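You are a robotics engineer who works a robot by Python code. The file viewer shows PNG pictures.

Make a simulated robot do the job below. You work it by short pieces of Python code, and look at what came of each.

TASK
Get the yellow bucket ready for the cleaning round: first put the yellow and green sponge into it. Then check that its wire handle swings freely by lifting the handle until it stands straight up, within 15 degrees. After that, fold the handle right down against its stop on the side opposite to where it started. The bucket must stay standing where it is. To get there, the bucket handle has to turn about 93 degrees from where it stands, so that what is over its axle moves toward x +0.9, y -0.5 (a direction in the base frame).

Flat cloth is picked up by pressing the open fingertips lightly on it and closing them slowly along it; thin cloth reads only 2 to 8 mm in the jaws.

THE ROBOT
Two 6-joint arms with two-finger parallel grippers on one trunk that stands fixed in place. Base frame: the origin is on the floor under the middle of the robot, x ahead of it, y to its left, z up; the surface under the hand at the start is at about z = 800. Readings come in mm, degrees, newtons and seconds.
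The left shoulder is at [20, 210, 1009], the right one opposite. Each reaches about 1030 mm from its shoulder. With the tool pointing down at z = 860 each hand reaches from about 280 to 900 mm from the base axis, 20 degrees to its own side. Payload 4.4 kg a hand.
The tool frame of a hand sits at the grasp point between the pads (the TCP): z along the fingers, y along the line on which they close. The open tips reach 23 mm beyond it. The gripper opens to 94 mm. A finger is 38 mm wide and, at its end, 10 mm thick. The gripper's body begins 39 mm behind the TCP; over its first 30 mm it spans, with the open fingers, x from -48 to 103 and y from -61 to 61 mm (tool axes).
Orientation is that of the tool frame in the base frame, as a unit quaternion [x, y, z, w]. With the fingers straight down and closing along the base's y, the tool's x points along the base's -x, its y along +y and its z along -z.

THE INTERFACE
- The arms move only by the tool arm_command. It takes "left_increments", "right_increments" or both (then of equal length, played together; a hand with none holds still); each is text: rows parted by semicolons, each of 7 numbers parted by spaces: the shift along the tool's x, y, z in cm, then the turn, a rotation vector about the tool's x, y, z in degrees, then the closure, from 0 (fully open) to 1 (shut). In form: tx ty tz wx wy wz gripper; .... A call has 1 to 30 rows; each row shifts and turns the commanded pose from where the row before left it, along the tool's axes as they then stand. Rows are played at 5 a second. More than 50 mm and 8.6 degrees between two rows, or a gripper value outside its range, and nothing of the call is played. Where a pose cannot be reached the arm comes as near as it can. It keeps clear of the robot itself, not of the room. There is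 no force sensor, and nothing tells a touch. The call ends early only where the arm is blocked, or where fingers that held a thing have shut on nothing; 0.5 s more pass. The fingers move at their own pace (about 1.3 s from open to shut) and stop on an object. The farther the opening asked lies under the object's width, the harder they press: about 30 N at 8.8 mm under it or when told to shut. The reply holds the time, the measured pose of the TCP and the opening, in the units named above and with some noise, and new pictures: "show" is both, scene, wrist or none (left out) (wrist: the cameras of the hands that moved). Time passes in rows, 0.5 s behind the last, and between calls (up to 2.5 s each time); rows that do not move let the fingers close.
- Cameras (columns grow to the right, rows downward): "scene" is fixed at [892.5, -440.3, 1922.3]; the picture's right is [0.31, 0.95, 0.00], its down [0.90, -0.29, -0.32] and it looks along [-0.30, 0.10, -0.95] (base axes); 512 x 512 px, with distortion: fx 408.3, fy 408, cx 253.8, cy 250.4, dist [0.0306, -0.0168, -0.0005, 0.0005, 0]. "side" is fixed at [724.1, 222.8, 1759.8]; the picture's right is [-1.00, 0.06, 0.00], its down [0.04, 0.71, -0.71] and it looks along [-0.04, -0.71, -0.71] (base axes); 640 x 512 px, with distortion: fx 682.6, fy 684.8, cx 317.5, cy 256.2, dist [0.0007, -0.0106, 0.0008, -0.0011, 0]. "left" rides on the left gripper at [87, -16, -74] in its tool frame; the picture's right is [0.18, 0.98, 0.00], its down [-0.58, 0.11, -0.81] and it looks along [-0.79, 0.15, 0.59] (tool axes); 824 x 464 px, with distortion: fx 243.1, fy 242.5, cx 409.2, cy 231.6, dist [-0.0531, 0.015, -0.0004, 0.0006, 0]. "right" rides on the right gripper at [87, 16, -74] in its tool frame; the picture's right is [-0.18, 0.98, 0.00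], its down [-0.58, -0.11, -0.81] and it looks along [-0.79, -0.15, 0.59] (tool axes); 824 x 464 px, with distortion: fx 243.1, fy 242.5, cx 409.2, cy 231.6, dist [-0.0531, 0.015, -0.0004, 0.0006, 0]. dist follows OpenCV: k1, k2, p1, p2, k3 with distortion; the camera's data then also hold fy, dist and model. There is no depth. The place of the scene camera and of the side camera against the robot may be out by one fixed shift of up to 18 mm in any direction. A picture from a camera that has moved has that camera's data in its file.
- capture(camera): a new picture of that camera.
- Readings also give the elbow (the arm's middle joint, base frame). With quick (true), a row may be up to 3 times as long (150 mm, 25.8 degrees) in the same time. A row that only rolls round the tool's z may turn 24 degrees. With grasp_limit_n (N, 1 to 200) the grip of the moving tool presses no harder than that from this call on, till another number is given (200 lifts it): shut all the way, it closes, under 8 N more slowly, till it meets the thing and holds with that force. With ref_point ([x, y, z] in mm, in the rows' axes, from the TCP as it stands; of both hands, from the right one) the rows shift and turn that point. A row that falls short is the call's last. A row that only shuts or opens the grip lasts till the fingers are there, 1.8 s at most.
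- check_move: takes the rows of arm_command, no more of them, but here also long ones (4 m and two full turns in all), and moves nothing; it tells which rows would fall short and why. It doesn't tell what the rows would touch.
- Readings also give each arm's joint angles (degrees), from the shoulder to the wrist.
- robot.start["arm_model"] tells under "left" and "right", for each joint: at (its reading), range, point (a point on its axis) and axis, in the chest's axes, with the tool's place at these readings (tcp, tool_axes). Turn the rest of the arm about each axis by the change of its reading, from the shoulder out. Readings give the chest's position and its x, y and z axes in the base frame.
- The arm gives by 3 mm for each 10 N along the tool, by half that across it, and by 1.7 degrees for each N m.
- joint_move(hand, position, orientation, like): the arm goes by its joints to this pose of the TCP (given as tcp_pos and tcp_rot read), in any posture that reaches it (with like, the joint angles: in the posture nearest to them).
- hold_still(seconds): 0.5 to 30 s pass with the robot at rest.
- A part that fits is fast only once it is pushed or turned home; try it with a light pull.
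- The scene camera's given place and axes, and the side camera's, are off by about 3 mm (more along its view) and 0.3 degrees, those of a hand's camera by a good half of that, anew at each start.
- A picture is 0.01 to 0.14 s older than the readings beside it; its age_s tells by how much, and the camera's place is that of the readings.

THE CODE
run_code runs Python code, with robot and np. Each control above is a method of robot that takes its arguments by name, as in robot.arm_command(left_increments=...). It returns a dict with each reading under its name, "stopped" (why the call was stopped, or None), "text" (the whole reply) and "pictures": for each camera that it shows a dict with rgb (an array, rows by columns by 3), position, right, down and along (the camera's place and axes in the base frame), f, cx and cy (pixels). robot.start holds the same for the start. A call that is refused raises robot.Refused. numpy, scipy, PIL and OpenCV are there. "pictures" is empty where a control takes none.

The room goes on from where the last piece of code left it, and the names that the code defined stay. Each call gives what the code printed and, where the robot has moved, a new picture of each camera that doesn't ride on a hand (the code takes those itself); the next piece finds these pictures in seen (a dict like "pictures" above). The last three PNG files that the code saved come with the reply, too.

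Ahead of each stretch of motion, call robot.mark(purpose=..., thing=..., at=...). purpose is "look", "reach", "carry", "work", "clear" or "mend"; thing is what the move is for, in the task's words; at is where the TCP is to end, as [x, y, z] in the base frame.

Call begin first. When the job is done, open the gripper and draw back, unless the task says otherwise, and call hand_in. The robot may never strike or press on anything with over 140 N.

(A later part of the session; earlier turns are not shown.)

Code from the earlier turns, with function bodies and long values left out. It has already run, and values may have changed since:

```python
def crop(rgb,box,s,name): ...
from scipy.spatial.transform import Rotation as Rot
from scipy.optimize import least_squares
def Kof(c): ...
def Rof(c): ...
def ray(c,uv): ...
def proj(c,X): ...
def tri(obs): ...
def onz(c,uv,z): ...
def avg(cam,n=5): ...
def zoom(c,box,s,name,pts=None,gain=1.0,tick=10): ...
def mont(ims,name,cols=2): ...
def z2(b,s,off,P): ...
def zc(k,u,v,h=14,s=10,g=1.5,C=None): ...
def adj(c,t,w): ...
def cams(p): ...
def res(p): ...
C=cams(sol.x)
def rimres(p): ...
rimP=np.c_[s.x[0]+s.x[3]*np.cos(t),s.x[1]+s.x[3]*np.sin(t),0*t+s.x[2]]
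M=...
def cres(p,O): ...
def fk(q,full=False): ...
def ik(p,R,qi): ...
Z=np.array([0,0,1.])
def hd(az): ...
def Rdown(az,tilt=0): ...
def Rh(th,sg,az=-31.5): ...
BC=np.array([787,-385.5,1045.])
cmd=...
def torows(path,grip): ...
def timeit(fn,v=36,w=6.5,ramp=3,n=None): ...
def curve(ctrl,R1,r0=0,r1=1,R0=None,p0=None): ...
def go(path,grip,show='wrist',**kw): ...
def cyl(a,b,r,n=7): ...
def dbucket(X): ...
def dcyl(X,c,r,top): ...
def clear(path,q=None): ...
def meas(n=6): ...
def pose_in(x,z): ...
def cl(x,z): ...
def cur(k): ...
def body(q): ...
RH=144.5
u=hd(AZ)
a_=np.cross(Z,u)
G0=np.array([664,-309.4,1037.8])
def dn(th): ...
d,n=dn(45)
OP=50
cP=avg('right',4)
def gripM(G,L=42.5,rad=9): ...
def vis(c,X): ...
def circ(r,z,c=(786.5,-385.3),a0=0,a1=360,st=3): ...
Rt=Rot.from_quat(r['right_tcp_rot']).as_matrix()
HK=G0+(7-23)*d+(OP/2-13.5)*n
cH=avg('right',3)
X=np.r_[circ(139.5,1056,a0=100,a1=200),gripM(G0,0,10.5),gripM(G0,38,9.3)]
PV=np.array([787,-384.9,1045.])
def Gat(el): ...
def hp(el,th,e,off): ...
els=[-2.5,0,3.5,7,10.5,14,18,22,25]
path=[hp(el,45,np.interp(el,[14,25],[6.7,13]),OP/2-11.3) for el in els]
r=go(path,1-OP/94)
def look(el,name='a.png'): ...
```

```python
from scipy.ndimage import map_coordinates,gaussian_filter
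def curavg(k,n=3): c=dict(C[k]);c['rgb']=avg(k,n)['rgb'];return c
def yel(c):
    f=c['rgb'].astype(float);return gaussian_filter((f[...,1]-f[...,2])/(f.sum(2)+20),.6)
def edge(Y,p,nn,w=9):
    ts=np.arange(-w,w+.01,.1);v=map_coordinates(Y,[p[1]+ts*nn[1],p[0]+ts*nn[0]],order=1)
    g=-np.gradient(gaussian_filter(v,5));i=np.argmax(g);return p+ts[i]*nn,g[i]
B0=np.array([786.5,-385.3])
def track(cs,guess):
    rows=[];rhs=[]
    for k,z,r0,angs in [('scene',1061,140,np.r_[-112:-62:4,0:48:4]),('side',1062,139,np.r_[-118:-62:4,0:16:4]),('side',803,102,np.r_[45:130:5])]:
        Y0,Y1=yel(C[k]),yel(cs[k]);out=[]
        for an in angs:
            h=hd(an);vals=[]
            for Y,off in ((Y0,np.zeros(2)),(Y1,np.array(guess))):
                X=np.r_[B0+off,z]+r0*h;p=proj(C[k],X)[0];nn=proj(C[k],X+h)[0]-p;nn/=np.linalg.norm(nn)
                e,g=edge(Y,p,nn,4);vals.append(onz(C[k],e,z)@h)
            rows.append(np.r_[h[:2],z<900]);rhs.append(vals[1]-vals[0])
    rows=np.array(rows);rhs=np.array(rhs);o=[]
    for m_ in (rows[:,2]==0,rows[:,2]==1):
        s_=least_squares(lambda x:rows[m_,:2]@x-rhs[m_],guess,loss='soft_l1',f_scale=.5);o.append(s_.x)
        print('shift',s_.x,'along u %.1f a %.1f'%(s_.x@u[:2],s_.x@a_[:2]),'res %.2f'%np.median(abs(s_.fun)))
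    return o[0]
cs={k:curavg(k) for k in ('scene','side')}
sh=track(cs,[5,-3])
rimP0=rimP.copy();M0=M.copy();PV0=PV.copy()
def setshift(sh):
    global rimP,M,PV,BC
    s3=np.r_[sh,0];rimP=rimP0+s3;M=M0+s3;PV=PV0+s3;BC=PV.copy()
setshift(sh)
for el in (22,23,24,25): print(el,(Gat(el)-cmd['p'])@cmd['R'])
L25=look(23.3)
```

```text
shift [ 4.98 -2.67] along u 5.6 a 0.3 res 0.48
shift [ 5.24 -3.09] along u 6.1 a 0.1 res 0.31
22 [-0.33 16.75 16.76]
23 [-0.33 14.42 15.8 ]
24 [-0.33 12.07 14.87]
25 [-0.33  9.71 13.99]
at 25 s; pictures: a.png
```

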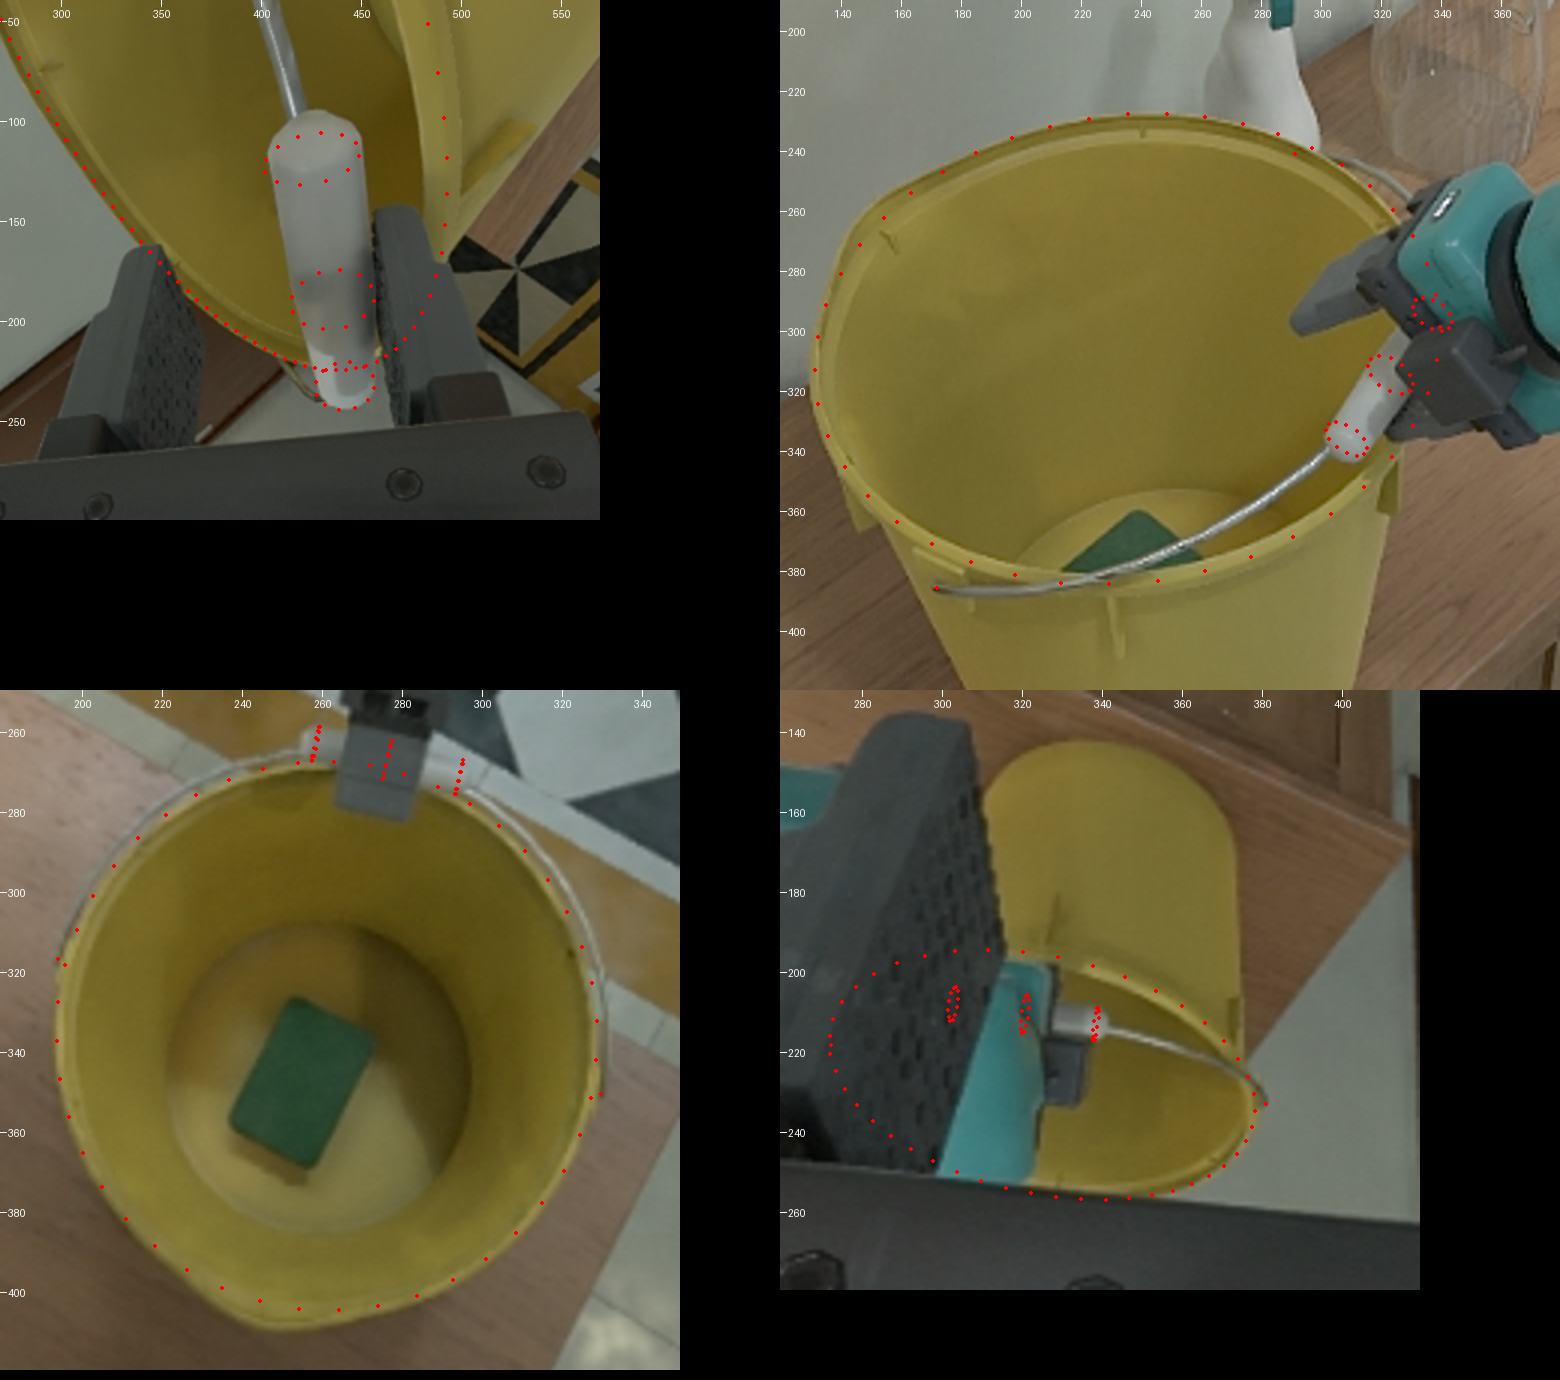

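```python
els=[25,28.5,33,38,43,48,52.5,56,58]
ops=np.interp(els,[28,52],[50,26])
lag=np.r_[50,ops[:-1]]
path=[hp(el,45,np.interp(el,[28,56],[7.5,20]),o/2-10.7) for el,o in zip(els,lag)]
robot.mark(purpose='work',thing='bucket handle',at=hp(90,50,20,2)[0].tolist())
r=go(path,1-ops/94)
cs={k:curavg(k) for k in ('scene','side')}
sh2=track(cs,sh)
L=look(58)
```

```text
stopped None pos [728.1, -349.2, 1172.9] err [ 1.83 -1.9   1.61] rot err [-0.21  0.17  0.03] width 26.6 q [ -4.4  24.5   0.   99.  -77.2  40.6  -5.3]
shift [ 6.21 -3.53] along u 7.1 a 0.2 res 0.73
shift [ 6.52 -3.95] along u 7.6 a 0.0 res 0.23
at 27 s; pictures: scene, side, a.png
```

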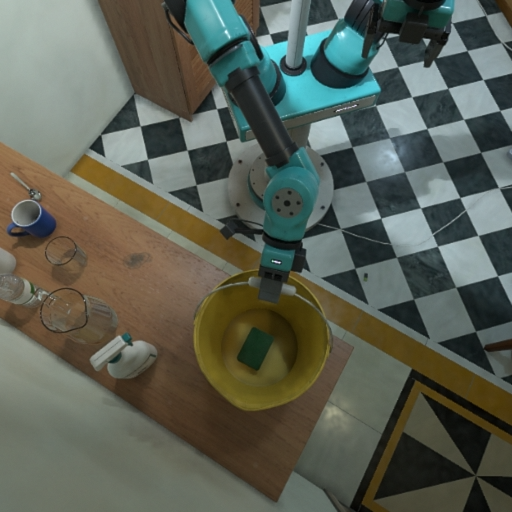

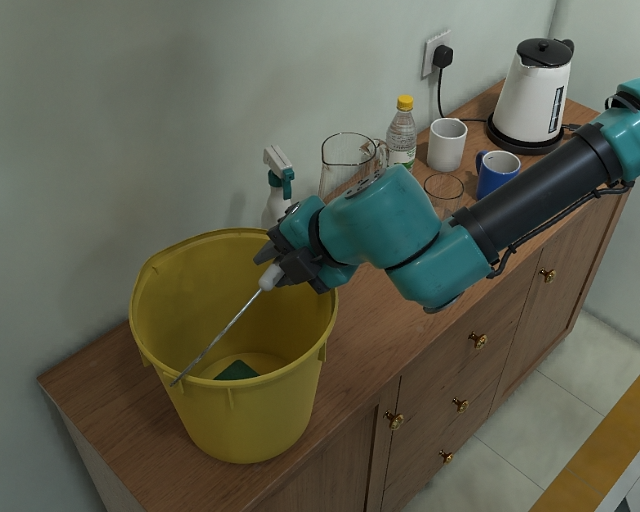

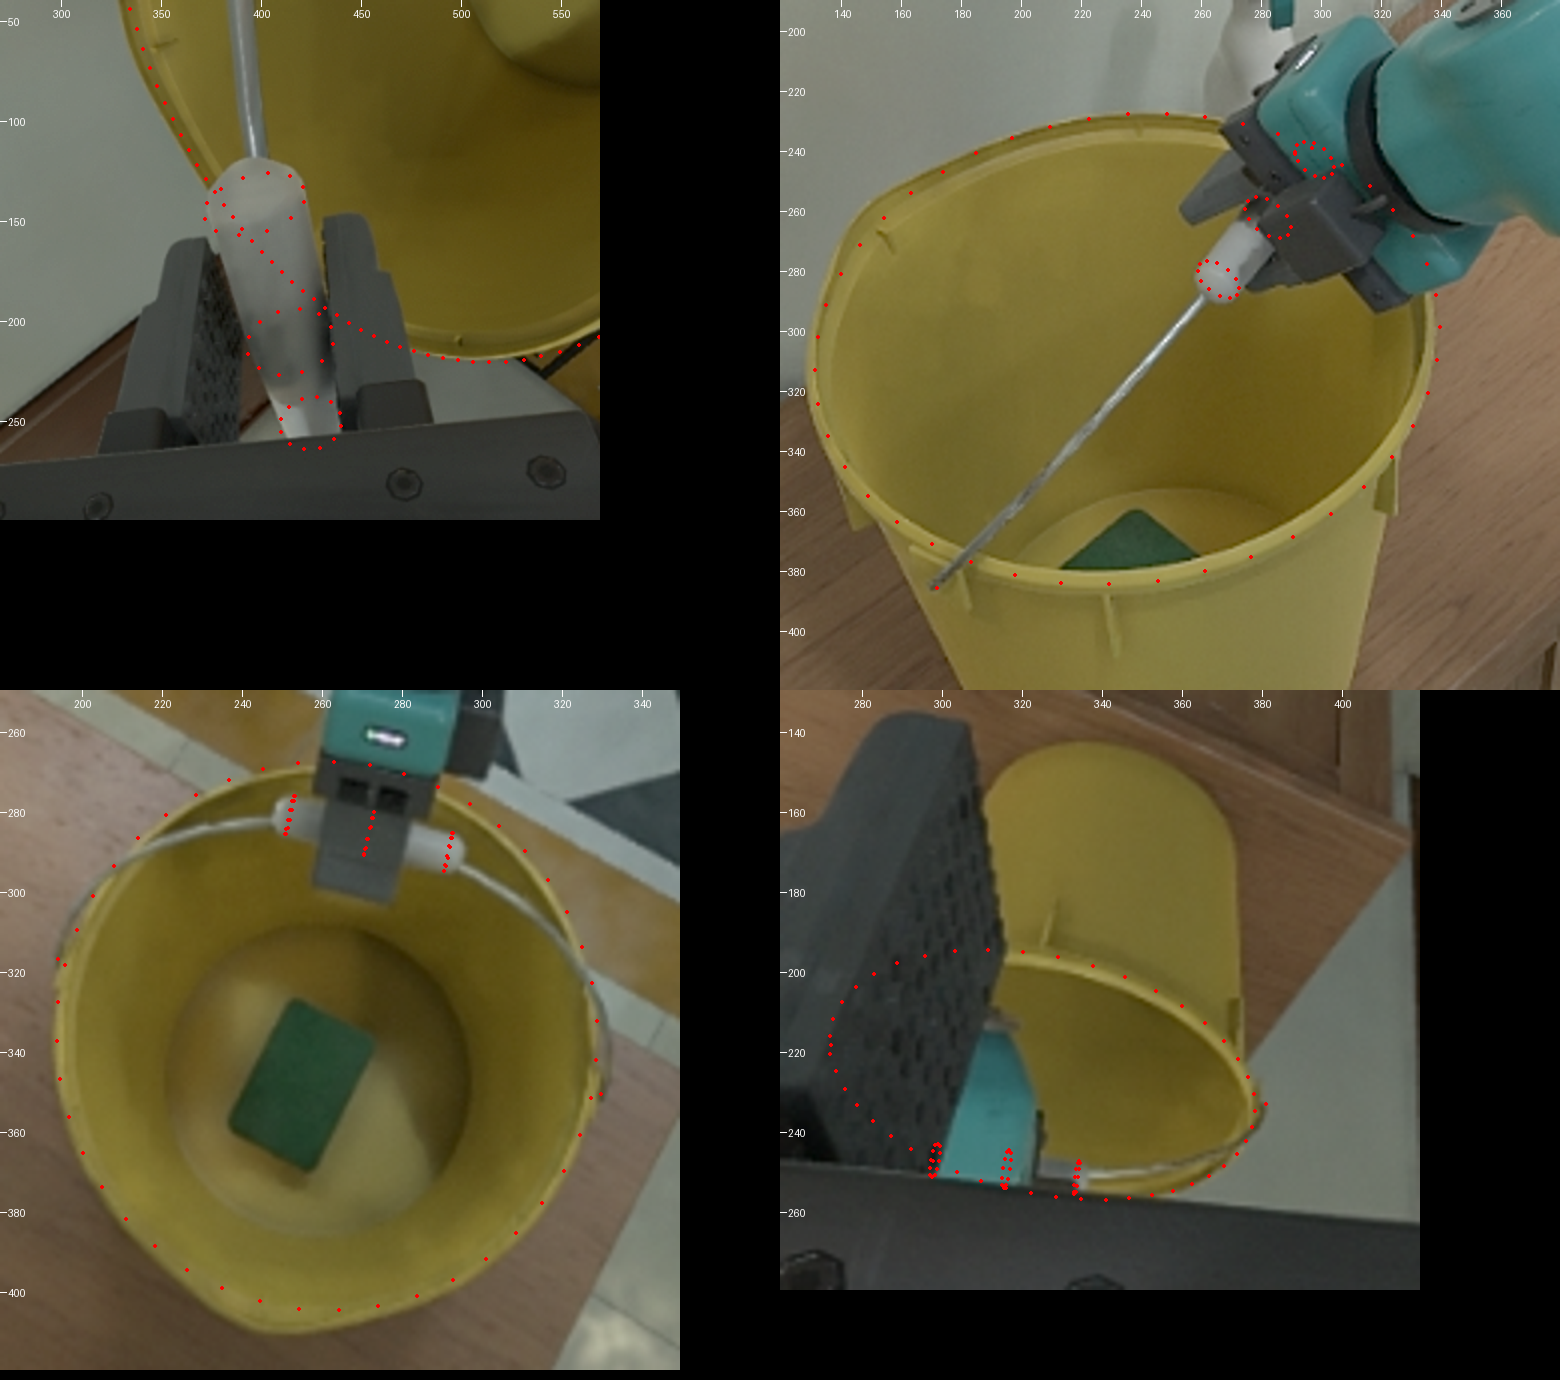

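```python
sh=np.array([6.3,-3.7]);setshift(sh)
q=cmd['q']
for el,th in [(90,58),(90,65),(115,58),(115,65),(140,58),(140,62),(160,55),(160,58),(170,55)]:
    q,e=ik(*hp(el,th,20,0),q);print(el,th,q,round(e,2))
els=[60,64,69,74.5,80,85,88.5,90]
path=[hp(el,np.interp(el,[58,90],[45,57]),20,2.4) for el in els]
robot.mark(purpose='work',thing='bucket handle',at=path[-1][0].tolist())
r=go(path,1-26/94)
cs={k:curavg(k) for k in ('scene','side')}
sh2=track(cs,sh)
L=look(90)
```

```text
90 58 [ -3.63  36.09   0.    67.   -44.47  55.65 -40.96] 0.0
90 65 [ -3.59  39.32   0.    57.96 -36.55  64.98 -48.2 ] 0.0
115 58 [ -1.02  46.66   0.    46.57 -39.59  61.26 -50.96] 0.0
115 65 [ -0.93  54.23   0.    27.86 -32.68  76.01 -59.66] 0.0
140 58 [  1.5   62.2    0.    17.76 -35.1   69.61 -61.89] 3.93
140 62 [  1.57  62.03   0.    17.47 -33.46  71.82 -62.7 ] 13.05
160 55 [  3.35  65.25   0.    18.12 -36.66  63.04 -60.7 ] 4.52
160 58 [  3.37  65.09   0.    17.87 -35.29  64.77 -61.51] 11.25
170 55 [  4.15  66.77   0.    18.16 -36.72  61.36 -60.37] 4.31
stopped None pos [793.5, -388.4, 1193.5] err [-0.12  0.4   0.18] rot err [ 0.19  0.12 -0.28] width 26.4 q [ -3.5  36.    0.   67.5 -45.9  54.5 -40.4]
shift [ 6.4  -3.74] along u 7.4 a 0.2 res 0.85
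shift [ 6.6  -3.99] along u 7.7 a 0.1 res 0.17
at 29 s; pictures: scene, side, a.png
```

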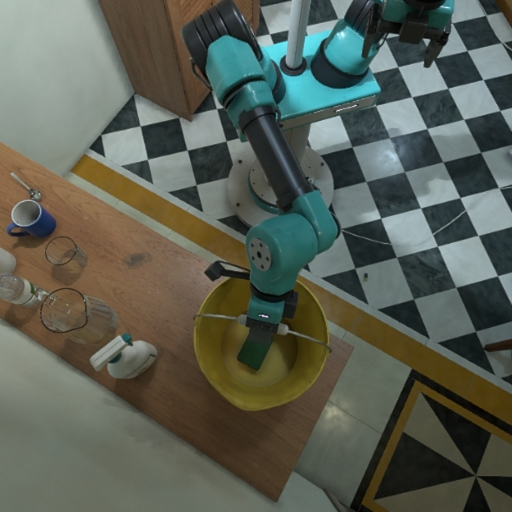

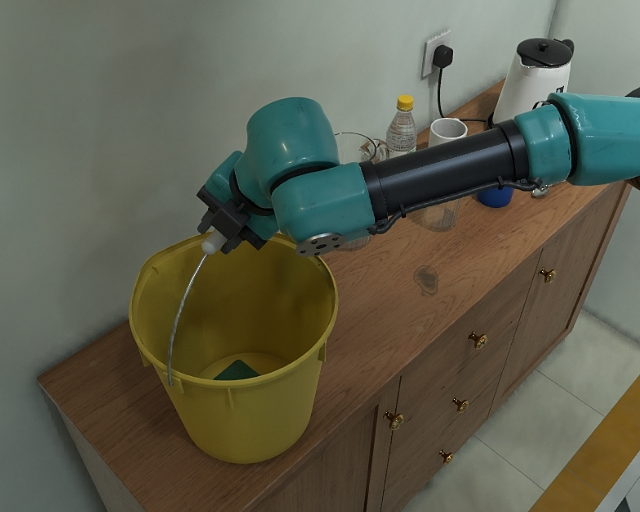

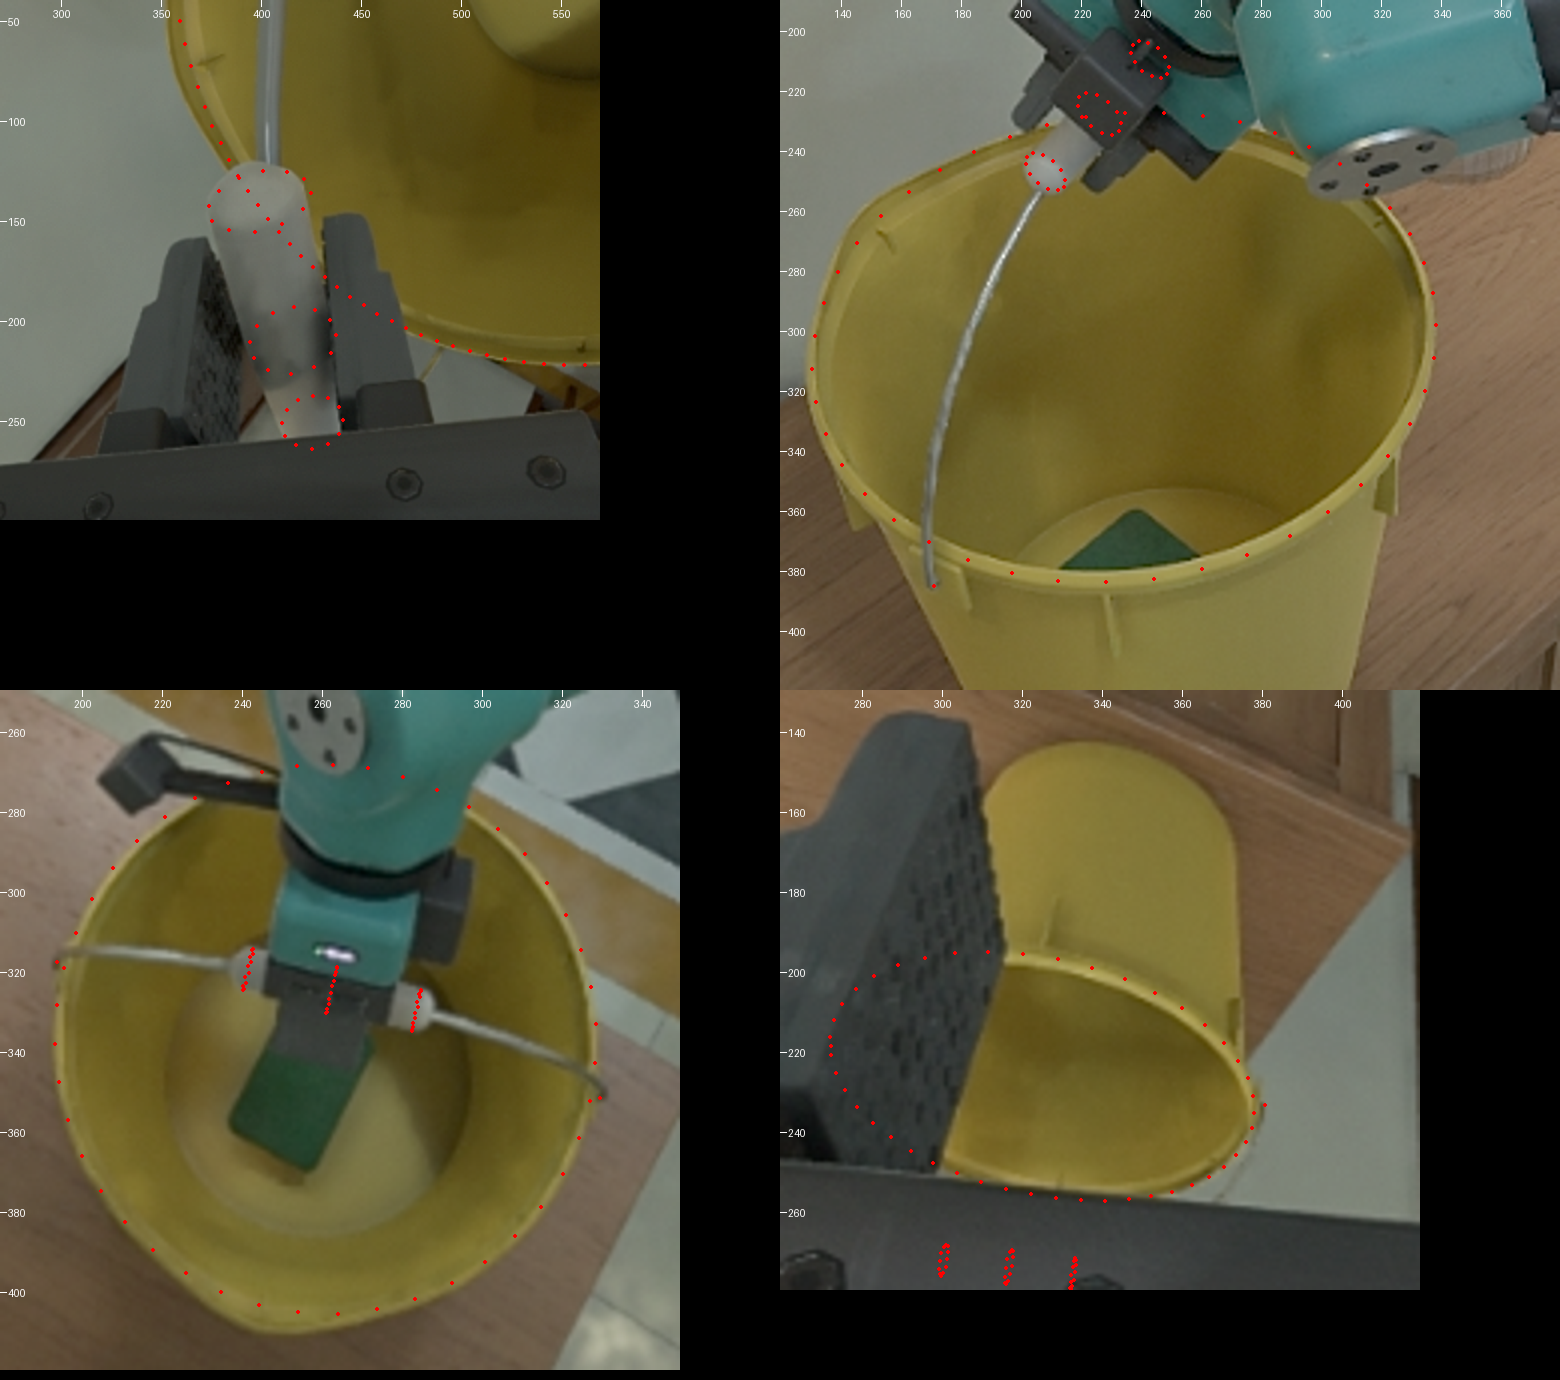

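```python
robot.hold_still(seconds=1.0)
els=[92,95.5,100,104.5,108,110]
path=[hp(el,57,np.interp(el,[90,110],[20,21]),np.interp(el,[92,100],[2.4,1.0])) for el in els]
robot.mark(purpose='work',thing='bucket handle',at=hp(160,49,20,0)[0].tolist())
r=go(path,1-22.9/94,grasp_limit_n=2)
cs={k:curavg(k) for k in ('scene','side')}
sh2=track(cs,sh)
L=look(110)
zoom(L['right'],(320,90,500,280),5,'b.png',gain=1.5)
```

```text
stopped None pos [835.8, -412.8, 1183.2] err [0.57 1.49 0.19] rot err [ 0.38  0.3  -0.07] width 22.5 q [ -1.6  43.9   0.   52.5 -42.2  58.5 -47.5]
shift [ 5.86 -2.68] along u 6.4 a 0.8 res 1.08
shift [ 6.62 -3.98] along u 7.7 a 0.1 res 0.25
at 32 s; pictures: scene, side, a.png, b.png
```

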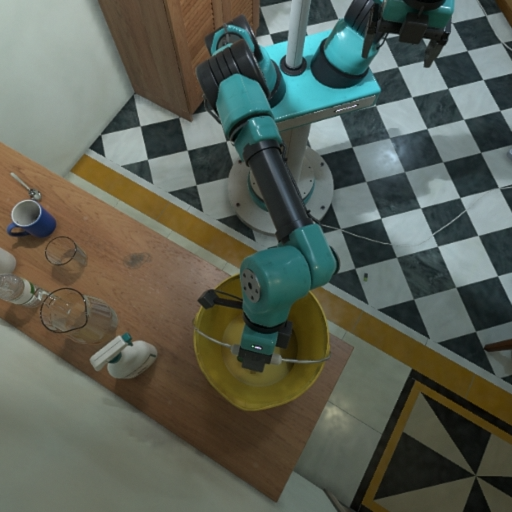

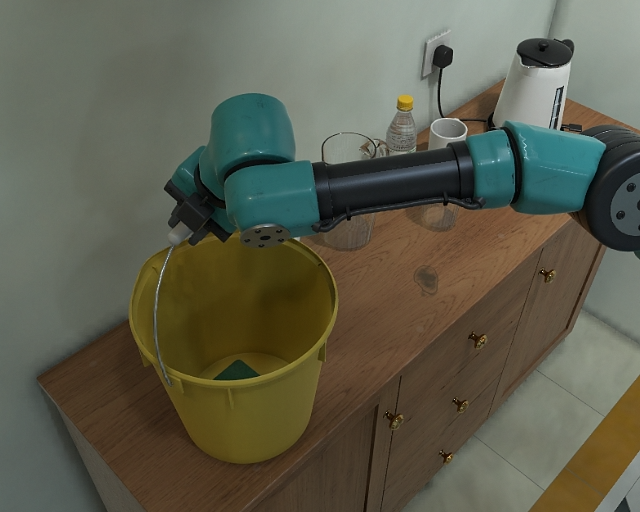

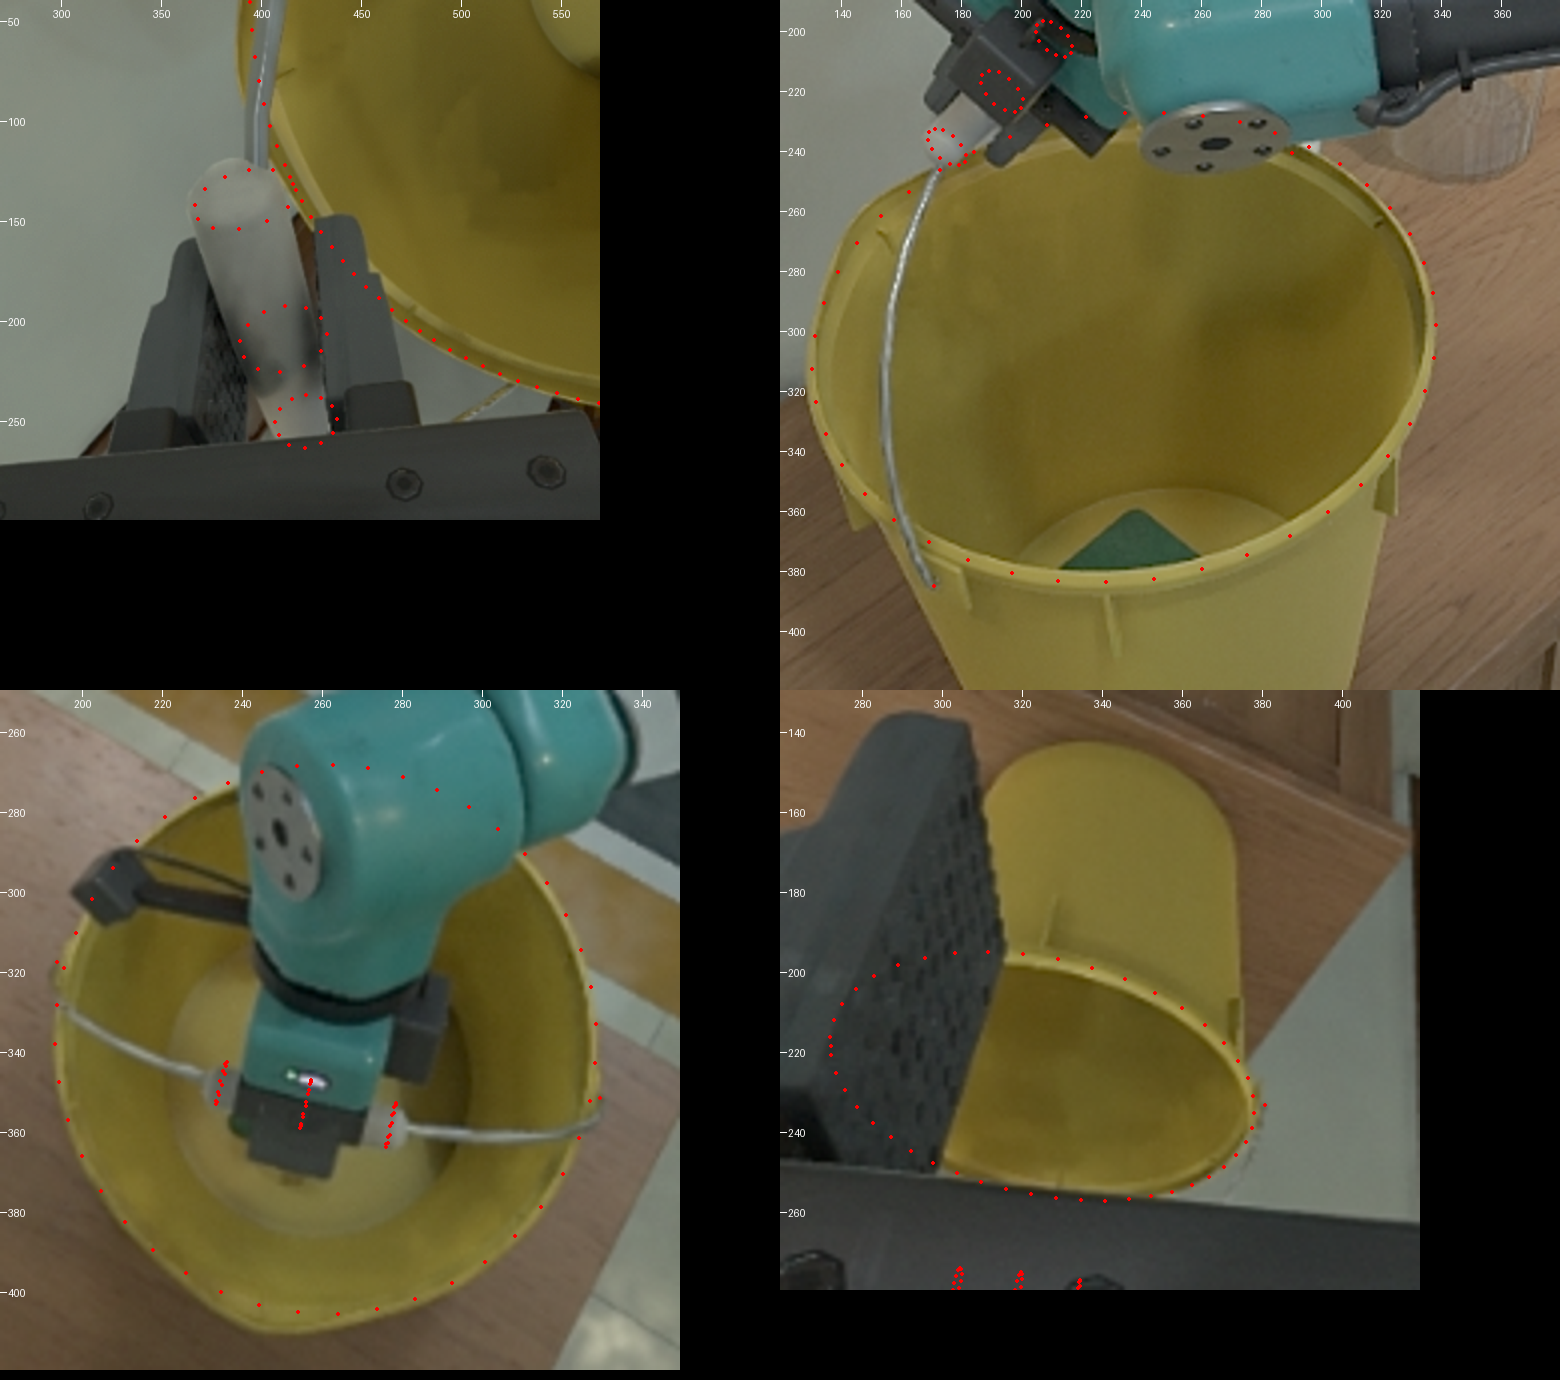

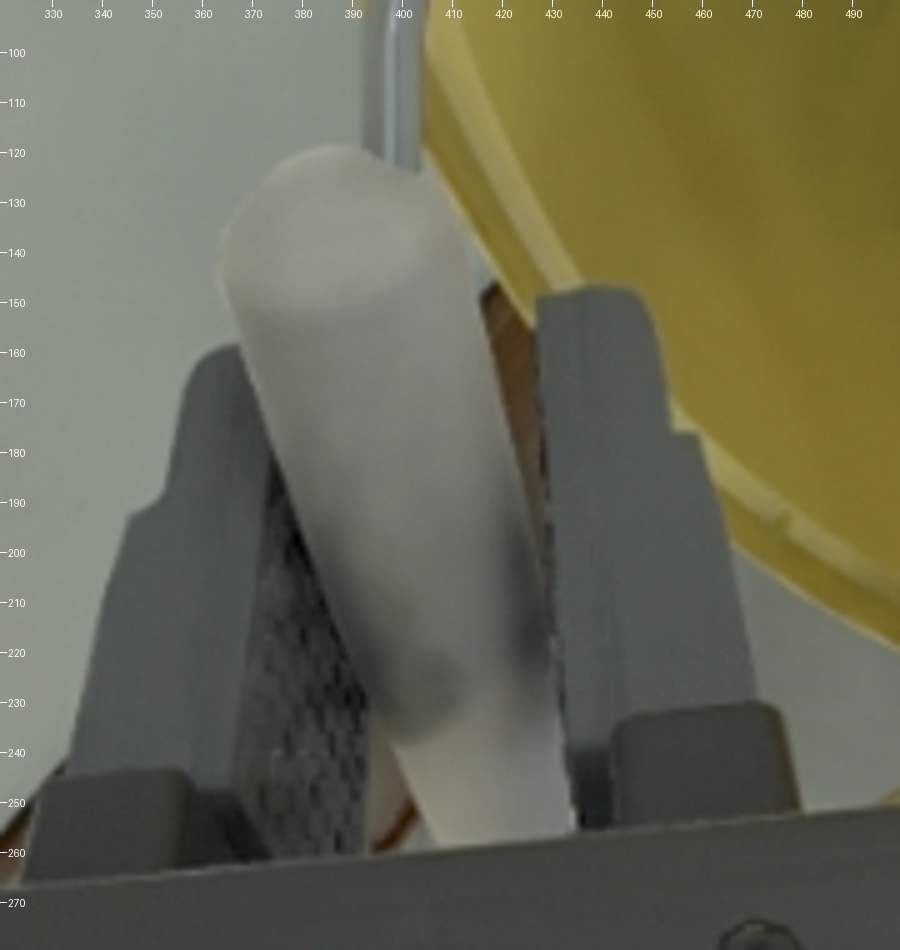

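```python
RH=145.3
els=[112,115.5,120,125,130,134,137]
path=[(cmd['p'],cmd['R'])]+[hp(el,np.interp(el,[110,160],[57,49]),21,0) for el in els]
rest=[hp(el,np.interp(el,[110,160],[57,49]),21,0) for el in (140,145,150,155,160)]
clear(path[-1:]+rest)
print(robot.check_move(right_increments=torows(path+rest,1))['text'])
r=go(path,1,grasp_limit_n=2)
cs={k:curavg(k) for k in ('scene','side')}
sh2=track(cs,sh)
L=look(137)
```

```text
[ 883. -443. 1146.] [  1.  53.   0.  39. -42.  57. -52.] e0.0 {'wrist': 154, 'fore': 167, 'hand': 105} jug 315 spray 183
[ 887. -446. 1140.] [  2.  54.   0.  38. -42.  56. -52.] e0.0 {'wrist': 148, 'fore': 160, 'hand': 98} jug 312 spray 179
[ 894. -450. 1130.] [  2.  56.   0.  36. -43.  55. -52.] e0.0 {'wrist': 138, 'fore': 149, 'hand': 87} jug 307 spray 172
[ 900. -454. 1119.] [  3.  57.   0.  36. -43.  53. -52.] e0.0 {'wrist': 127, 'fore': 138, 'hand': 76} jug 302 spray 166
[ 904. -457. 1108.] [  3.  57.   0.  36. -44.  52. -51.] e0.0 {'wrist': 116, 'fore': 127, 'hand': 64} jug 298 spray 161
[ 909. -459. 1096.] [  4.  58.   0.  37. -45.  50. -50.] e0.0 {'wrist': 105, 'fore': 116, 'hand': 51} jug 294 spray 156
every row is in reach
stopped None pos [883.6, -442.6, 1146.3] err [0.73 0.89 0.62] rot err [-0.13  0.25  0.04] width 20.5 q [  1.4  53.8   0.   37.5 -41.7  57.2 -52.5]
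shift [ 5.17 -1.9 ] along u 5.4 a 1.1 res 1.77
shift [ 6.7  -4.37] along u 8.0 a -0.2 res 0.21
at 34 s; pictures: scene, side, a.png
```

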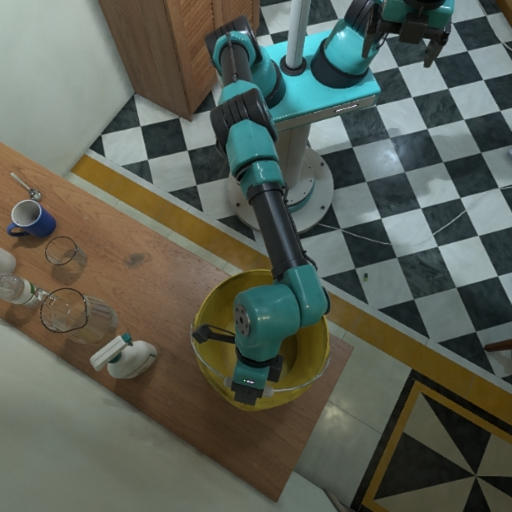

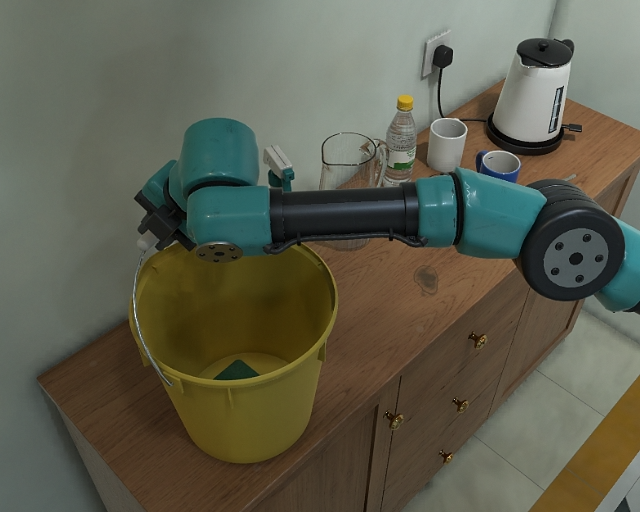

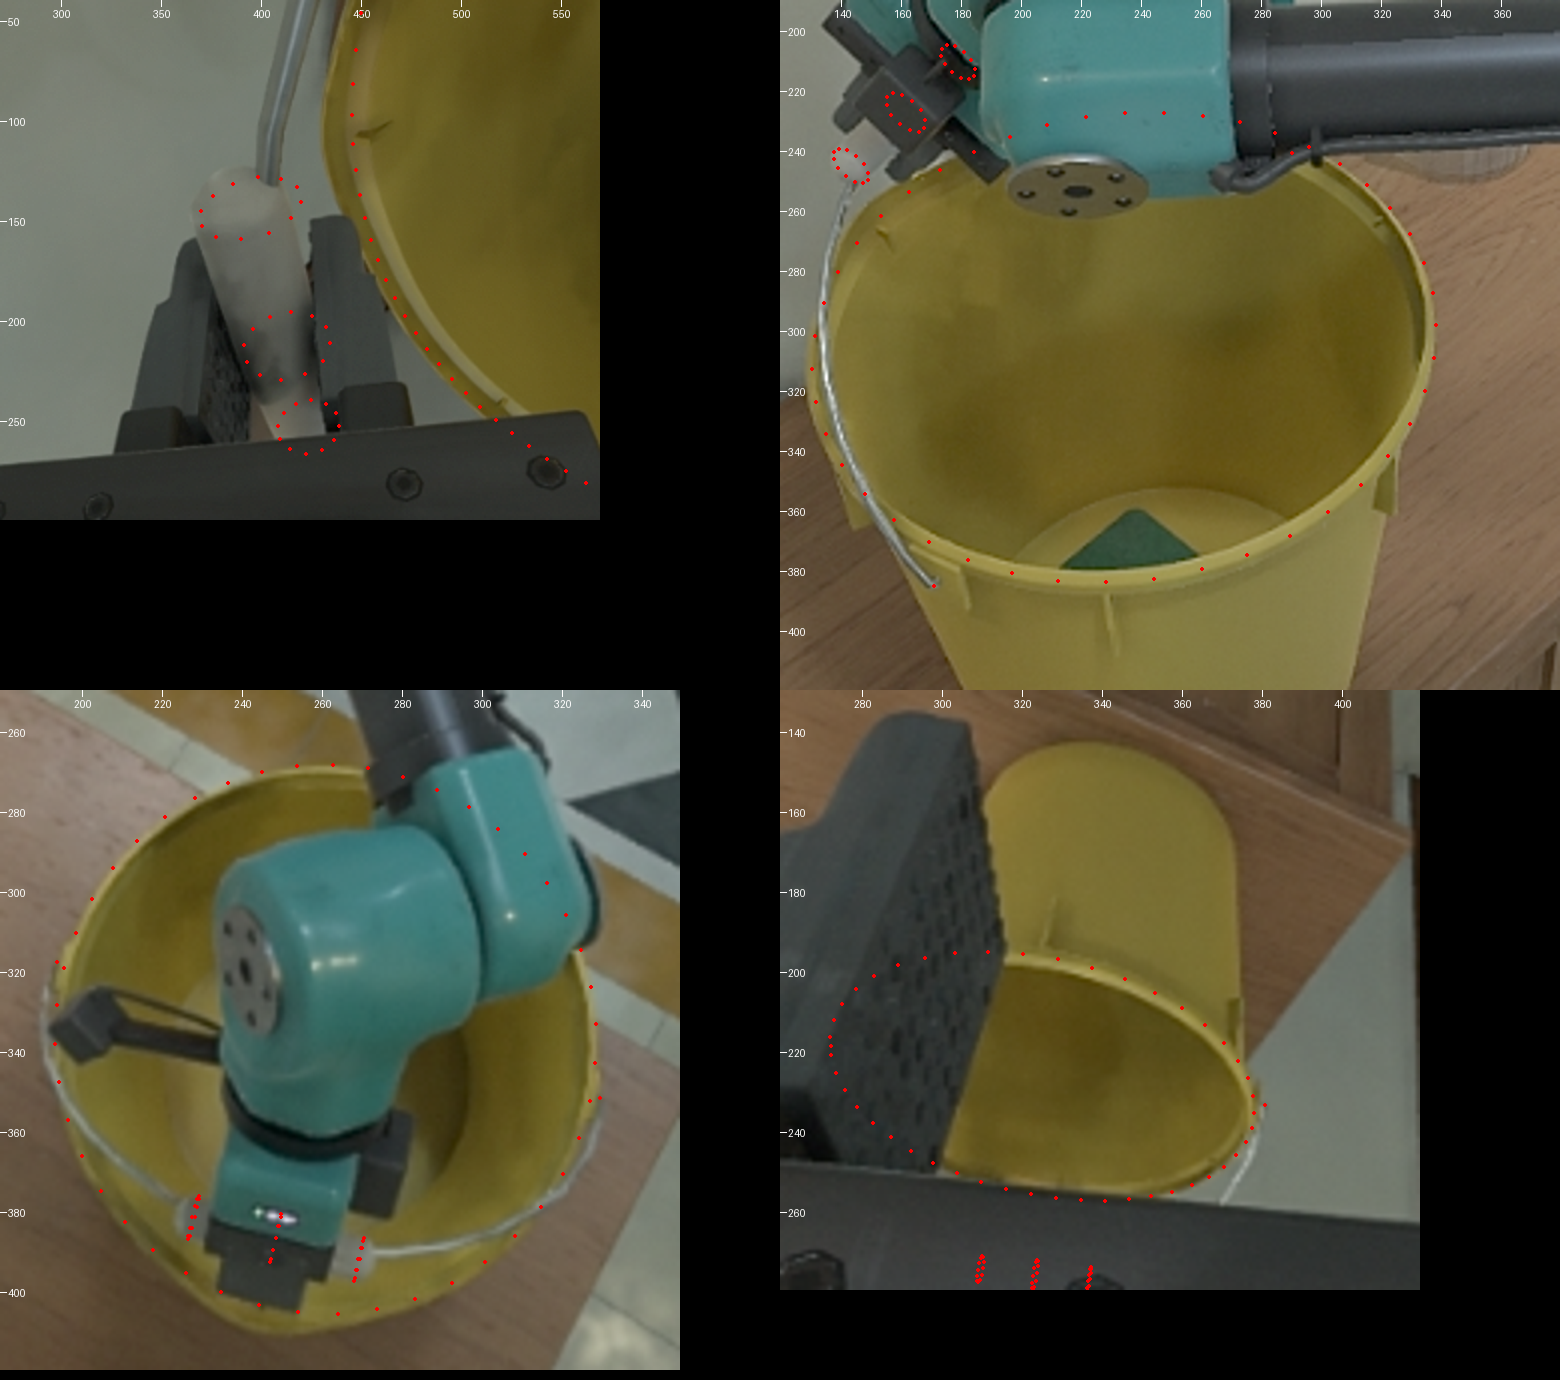

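```python
cw=L['right'];Y=yel(cw)
for v in (30,50,70,90,110,130):
    e,g=edge(Y,np.array([434.,v]),np.array([-1.,0]),9);X=onz(cw,e,1062)-PV;print(v,e,'s %.1f lat %.1f'%(X@u,X@a_))
for el in (158,160,162,164,166):
  for e in (21,14,8):
    d,n=dn(49);G=Gat(el)-PV;print(el,e,[('%.1f'%((G+e*d-k*n)@u),'%.1f'%((G+e*d-k*n)[2]+1045)) for k in (10.3,20.3,-10.3)])
zoom(cw,(340,0,560,260),4,'a.png',gain=1.4,tick=20)
```

```text
30 [429.9  30. ] s 145.3 lat -47.1
50 [437.2  50. ] s 141.6 lat -37.6
70 [433.7  70. ] s 145.4 lat -26.8
90 [430.7  90. ] s 149.4 lat -14.3
110 [431. 110.] s 151.1 lat -0.4
130 [435.2 130. ] s 149.5 lat 14.9
158 21 [('140.7', '1076.8'), ('133.2', '1070.3'), ('156.3', '1090.3')]
158 14 [('136.1', '1082.1'), ('128.6', '1075.5'), ('151.7', '1095.6')]
158 8 [('132.2', '1086.6'), ('124.6', '1080.1'), ('147.7', '1100.2')]
160 21 [('142.5', '1072.1'), ('135.0', '1065.5'), ('158.1', '1085.6')]
160 14 [('137.9', '1077.4'), ('130.4', '1070.8'), ('153.5', '1090.9')]
160 8 [('134.0', '1081.9'), ('126.5', '1075.3'), ('149.6', '1095.4')]
162 21 [('144.2', '1067.3'), ('136.6', '1060.7'), ('159.7', '1080.8')]
162 14 [('139.6', '1072.6'), ('132.1', '1066.0'), ('155.1', '1086.1')]
162 8 [('135.7', '1077.1'), ('128.1', '1070.5'), ('151.2', '1090.6')]
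164 21 [('145.7', '1062.4'), ('138.1', '1055.9'), ('161.2', '1076.0')]
164 14 [('141.1', '1067.7'), ('133.5', '1061.2'), ('156.6', '1081.2')]
164 8 [('137.1', '1072.3'), ('129.6', '1065.7'), ('152.7', '1085.8')]
166 21 [('147.0', '1057.5'), ('139.4', '1051.0'), ('162.5', '1071.1')]
166 14 [('142.4', '1062.8'), ('134.8', '1056.3'), ('157.9', '1076.3')]
166 8 [('138.5', '1067.4'), ('130.9', '1060.8'), ('154.0', '1080.9')]
at 34 s; pictures: a.png
```

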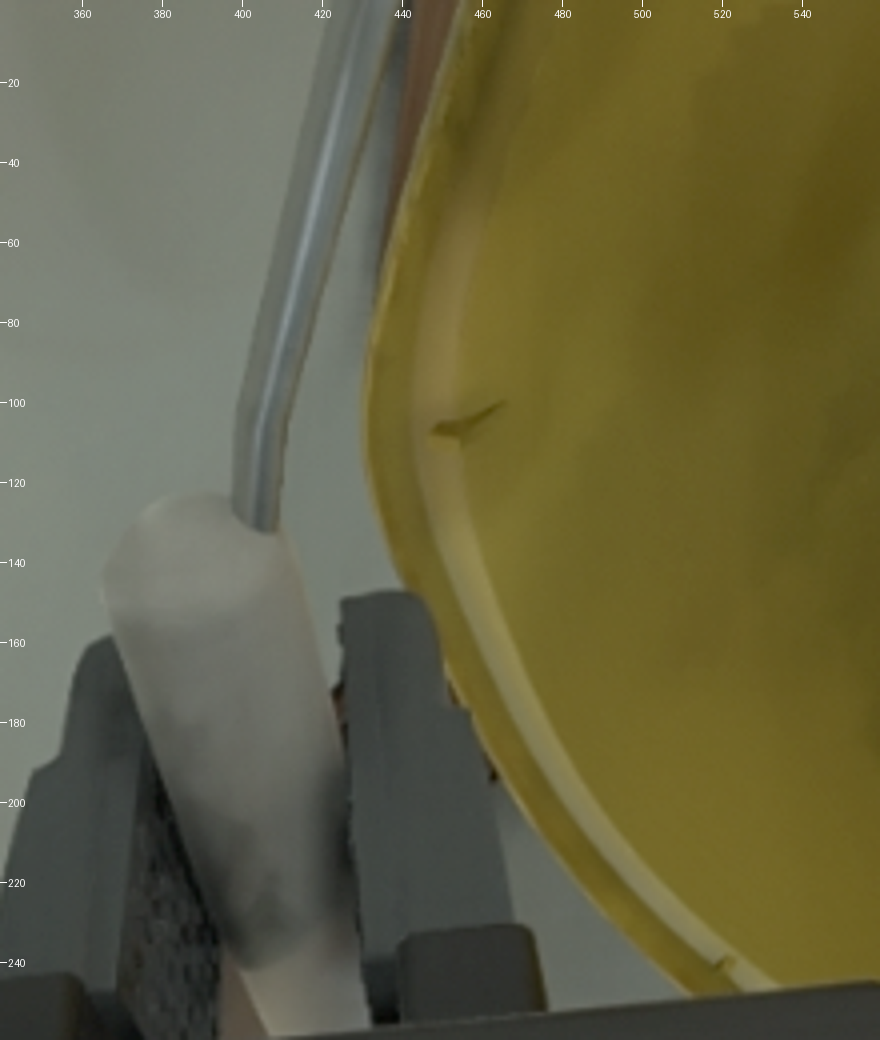

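```python
path=[hp(el,np.interp(el,[110,160],[57,49]),21,0) for el in (139,142.5,147,151.5,155.5,158.5,160.5)]
robot.mark(purpose='work',thing='bucket handle',at=path[-1][0].tolist())
r=go(path+[path[-1]]*3,[1]*len(path)+[1-25/94,1-30/94,1-35/94])
cs={k:curavg(k) for k in ('scene','side')}
sh2=track(cs,sh)
L=look(167)
zoom(L['right'],(300,0,560,280),4,'b.png',gain=1.4,tick=20)
```

```text
stopped None pos [909.3, -459.9, 1095.8] err [ 0.34 -0.42  0.79] rot err [0.15 0.11 0.02] width 35.2 q [  3.8  57.9   0.   37.3 -45.7  49.8 -49.4]
shift [ 7.17 -3.65] along u 8.0 a 0.6 res 0.47
shift [ 7.92 -5.3 ] along u 9.5 a -0.4 res 0.15
at 37 s; pictures: scene, side, a.png, b.png
```

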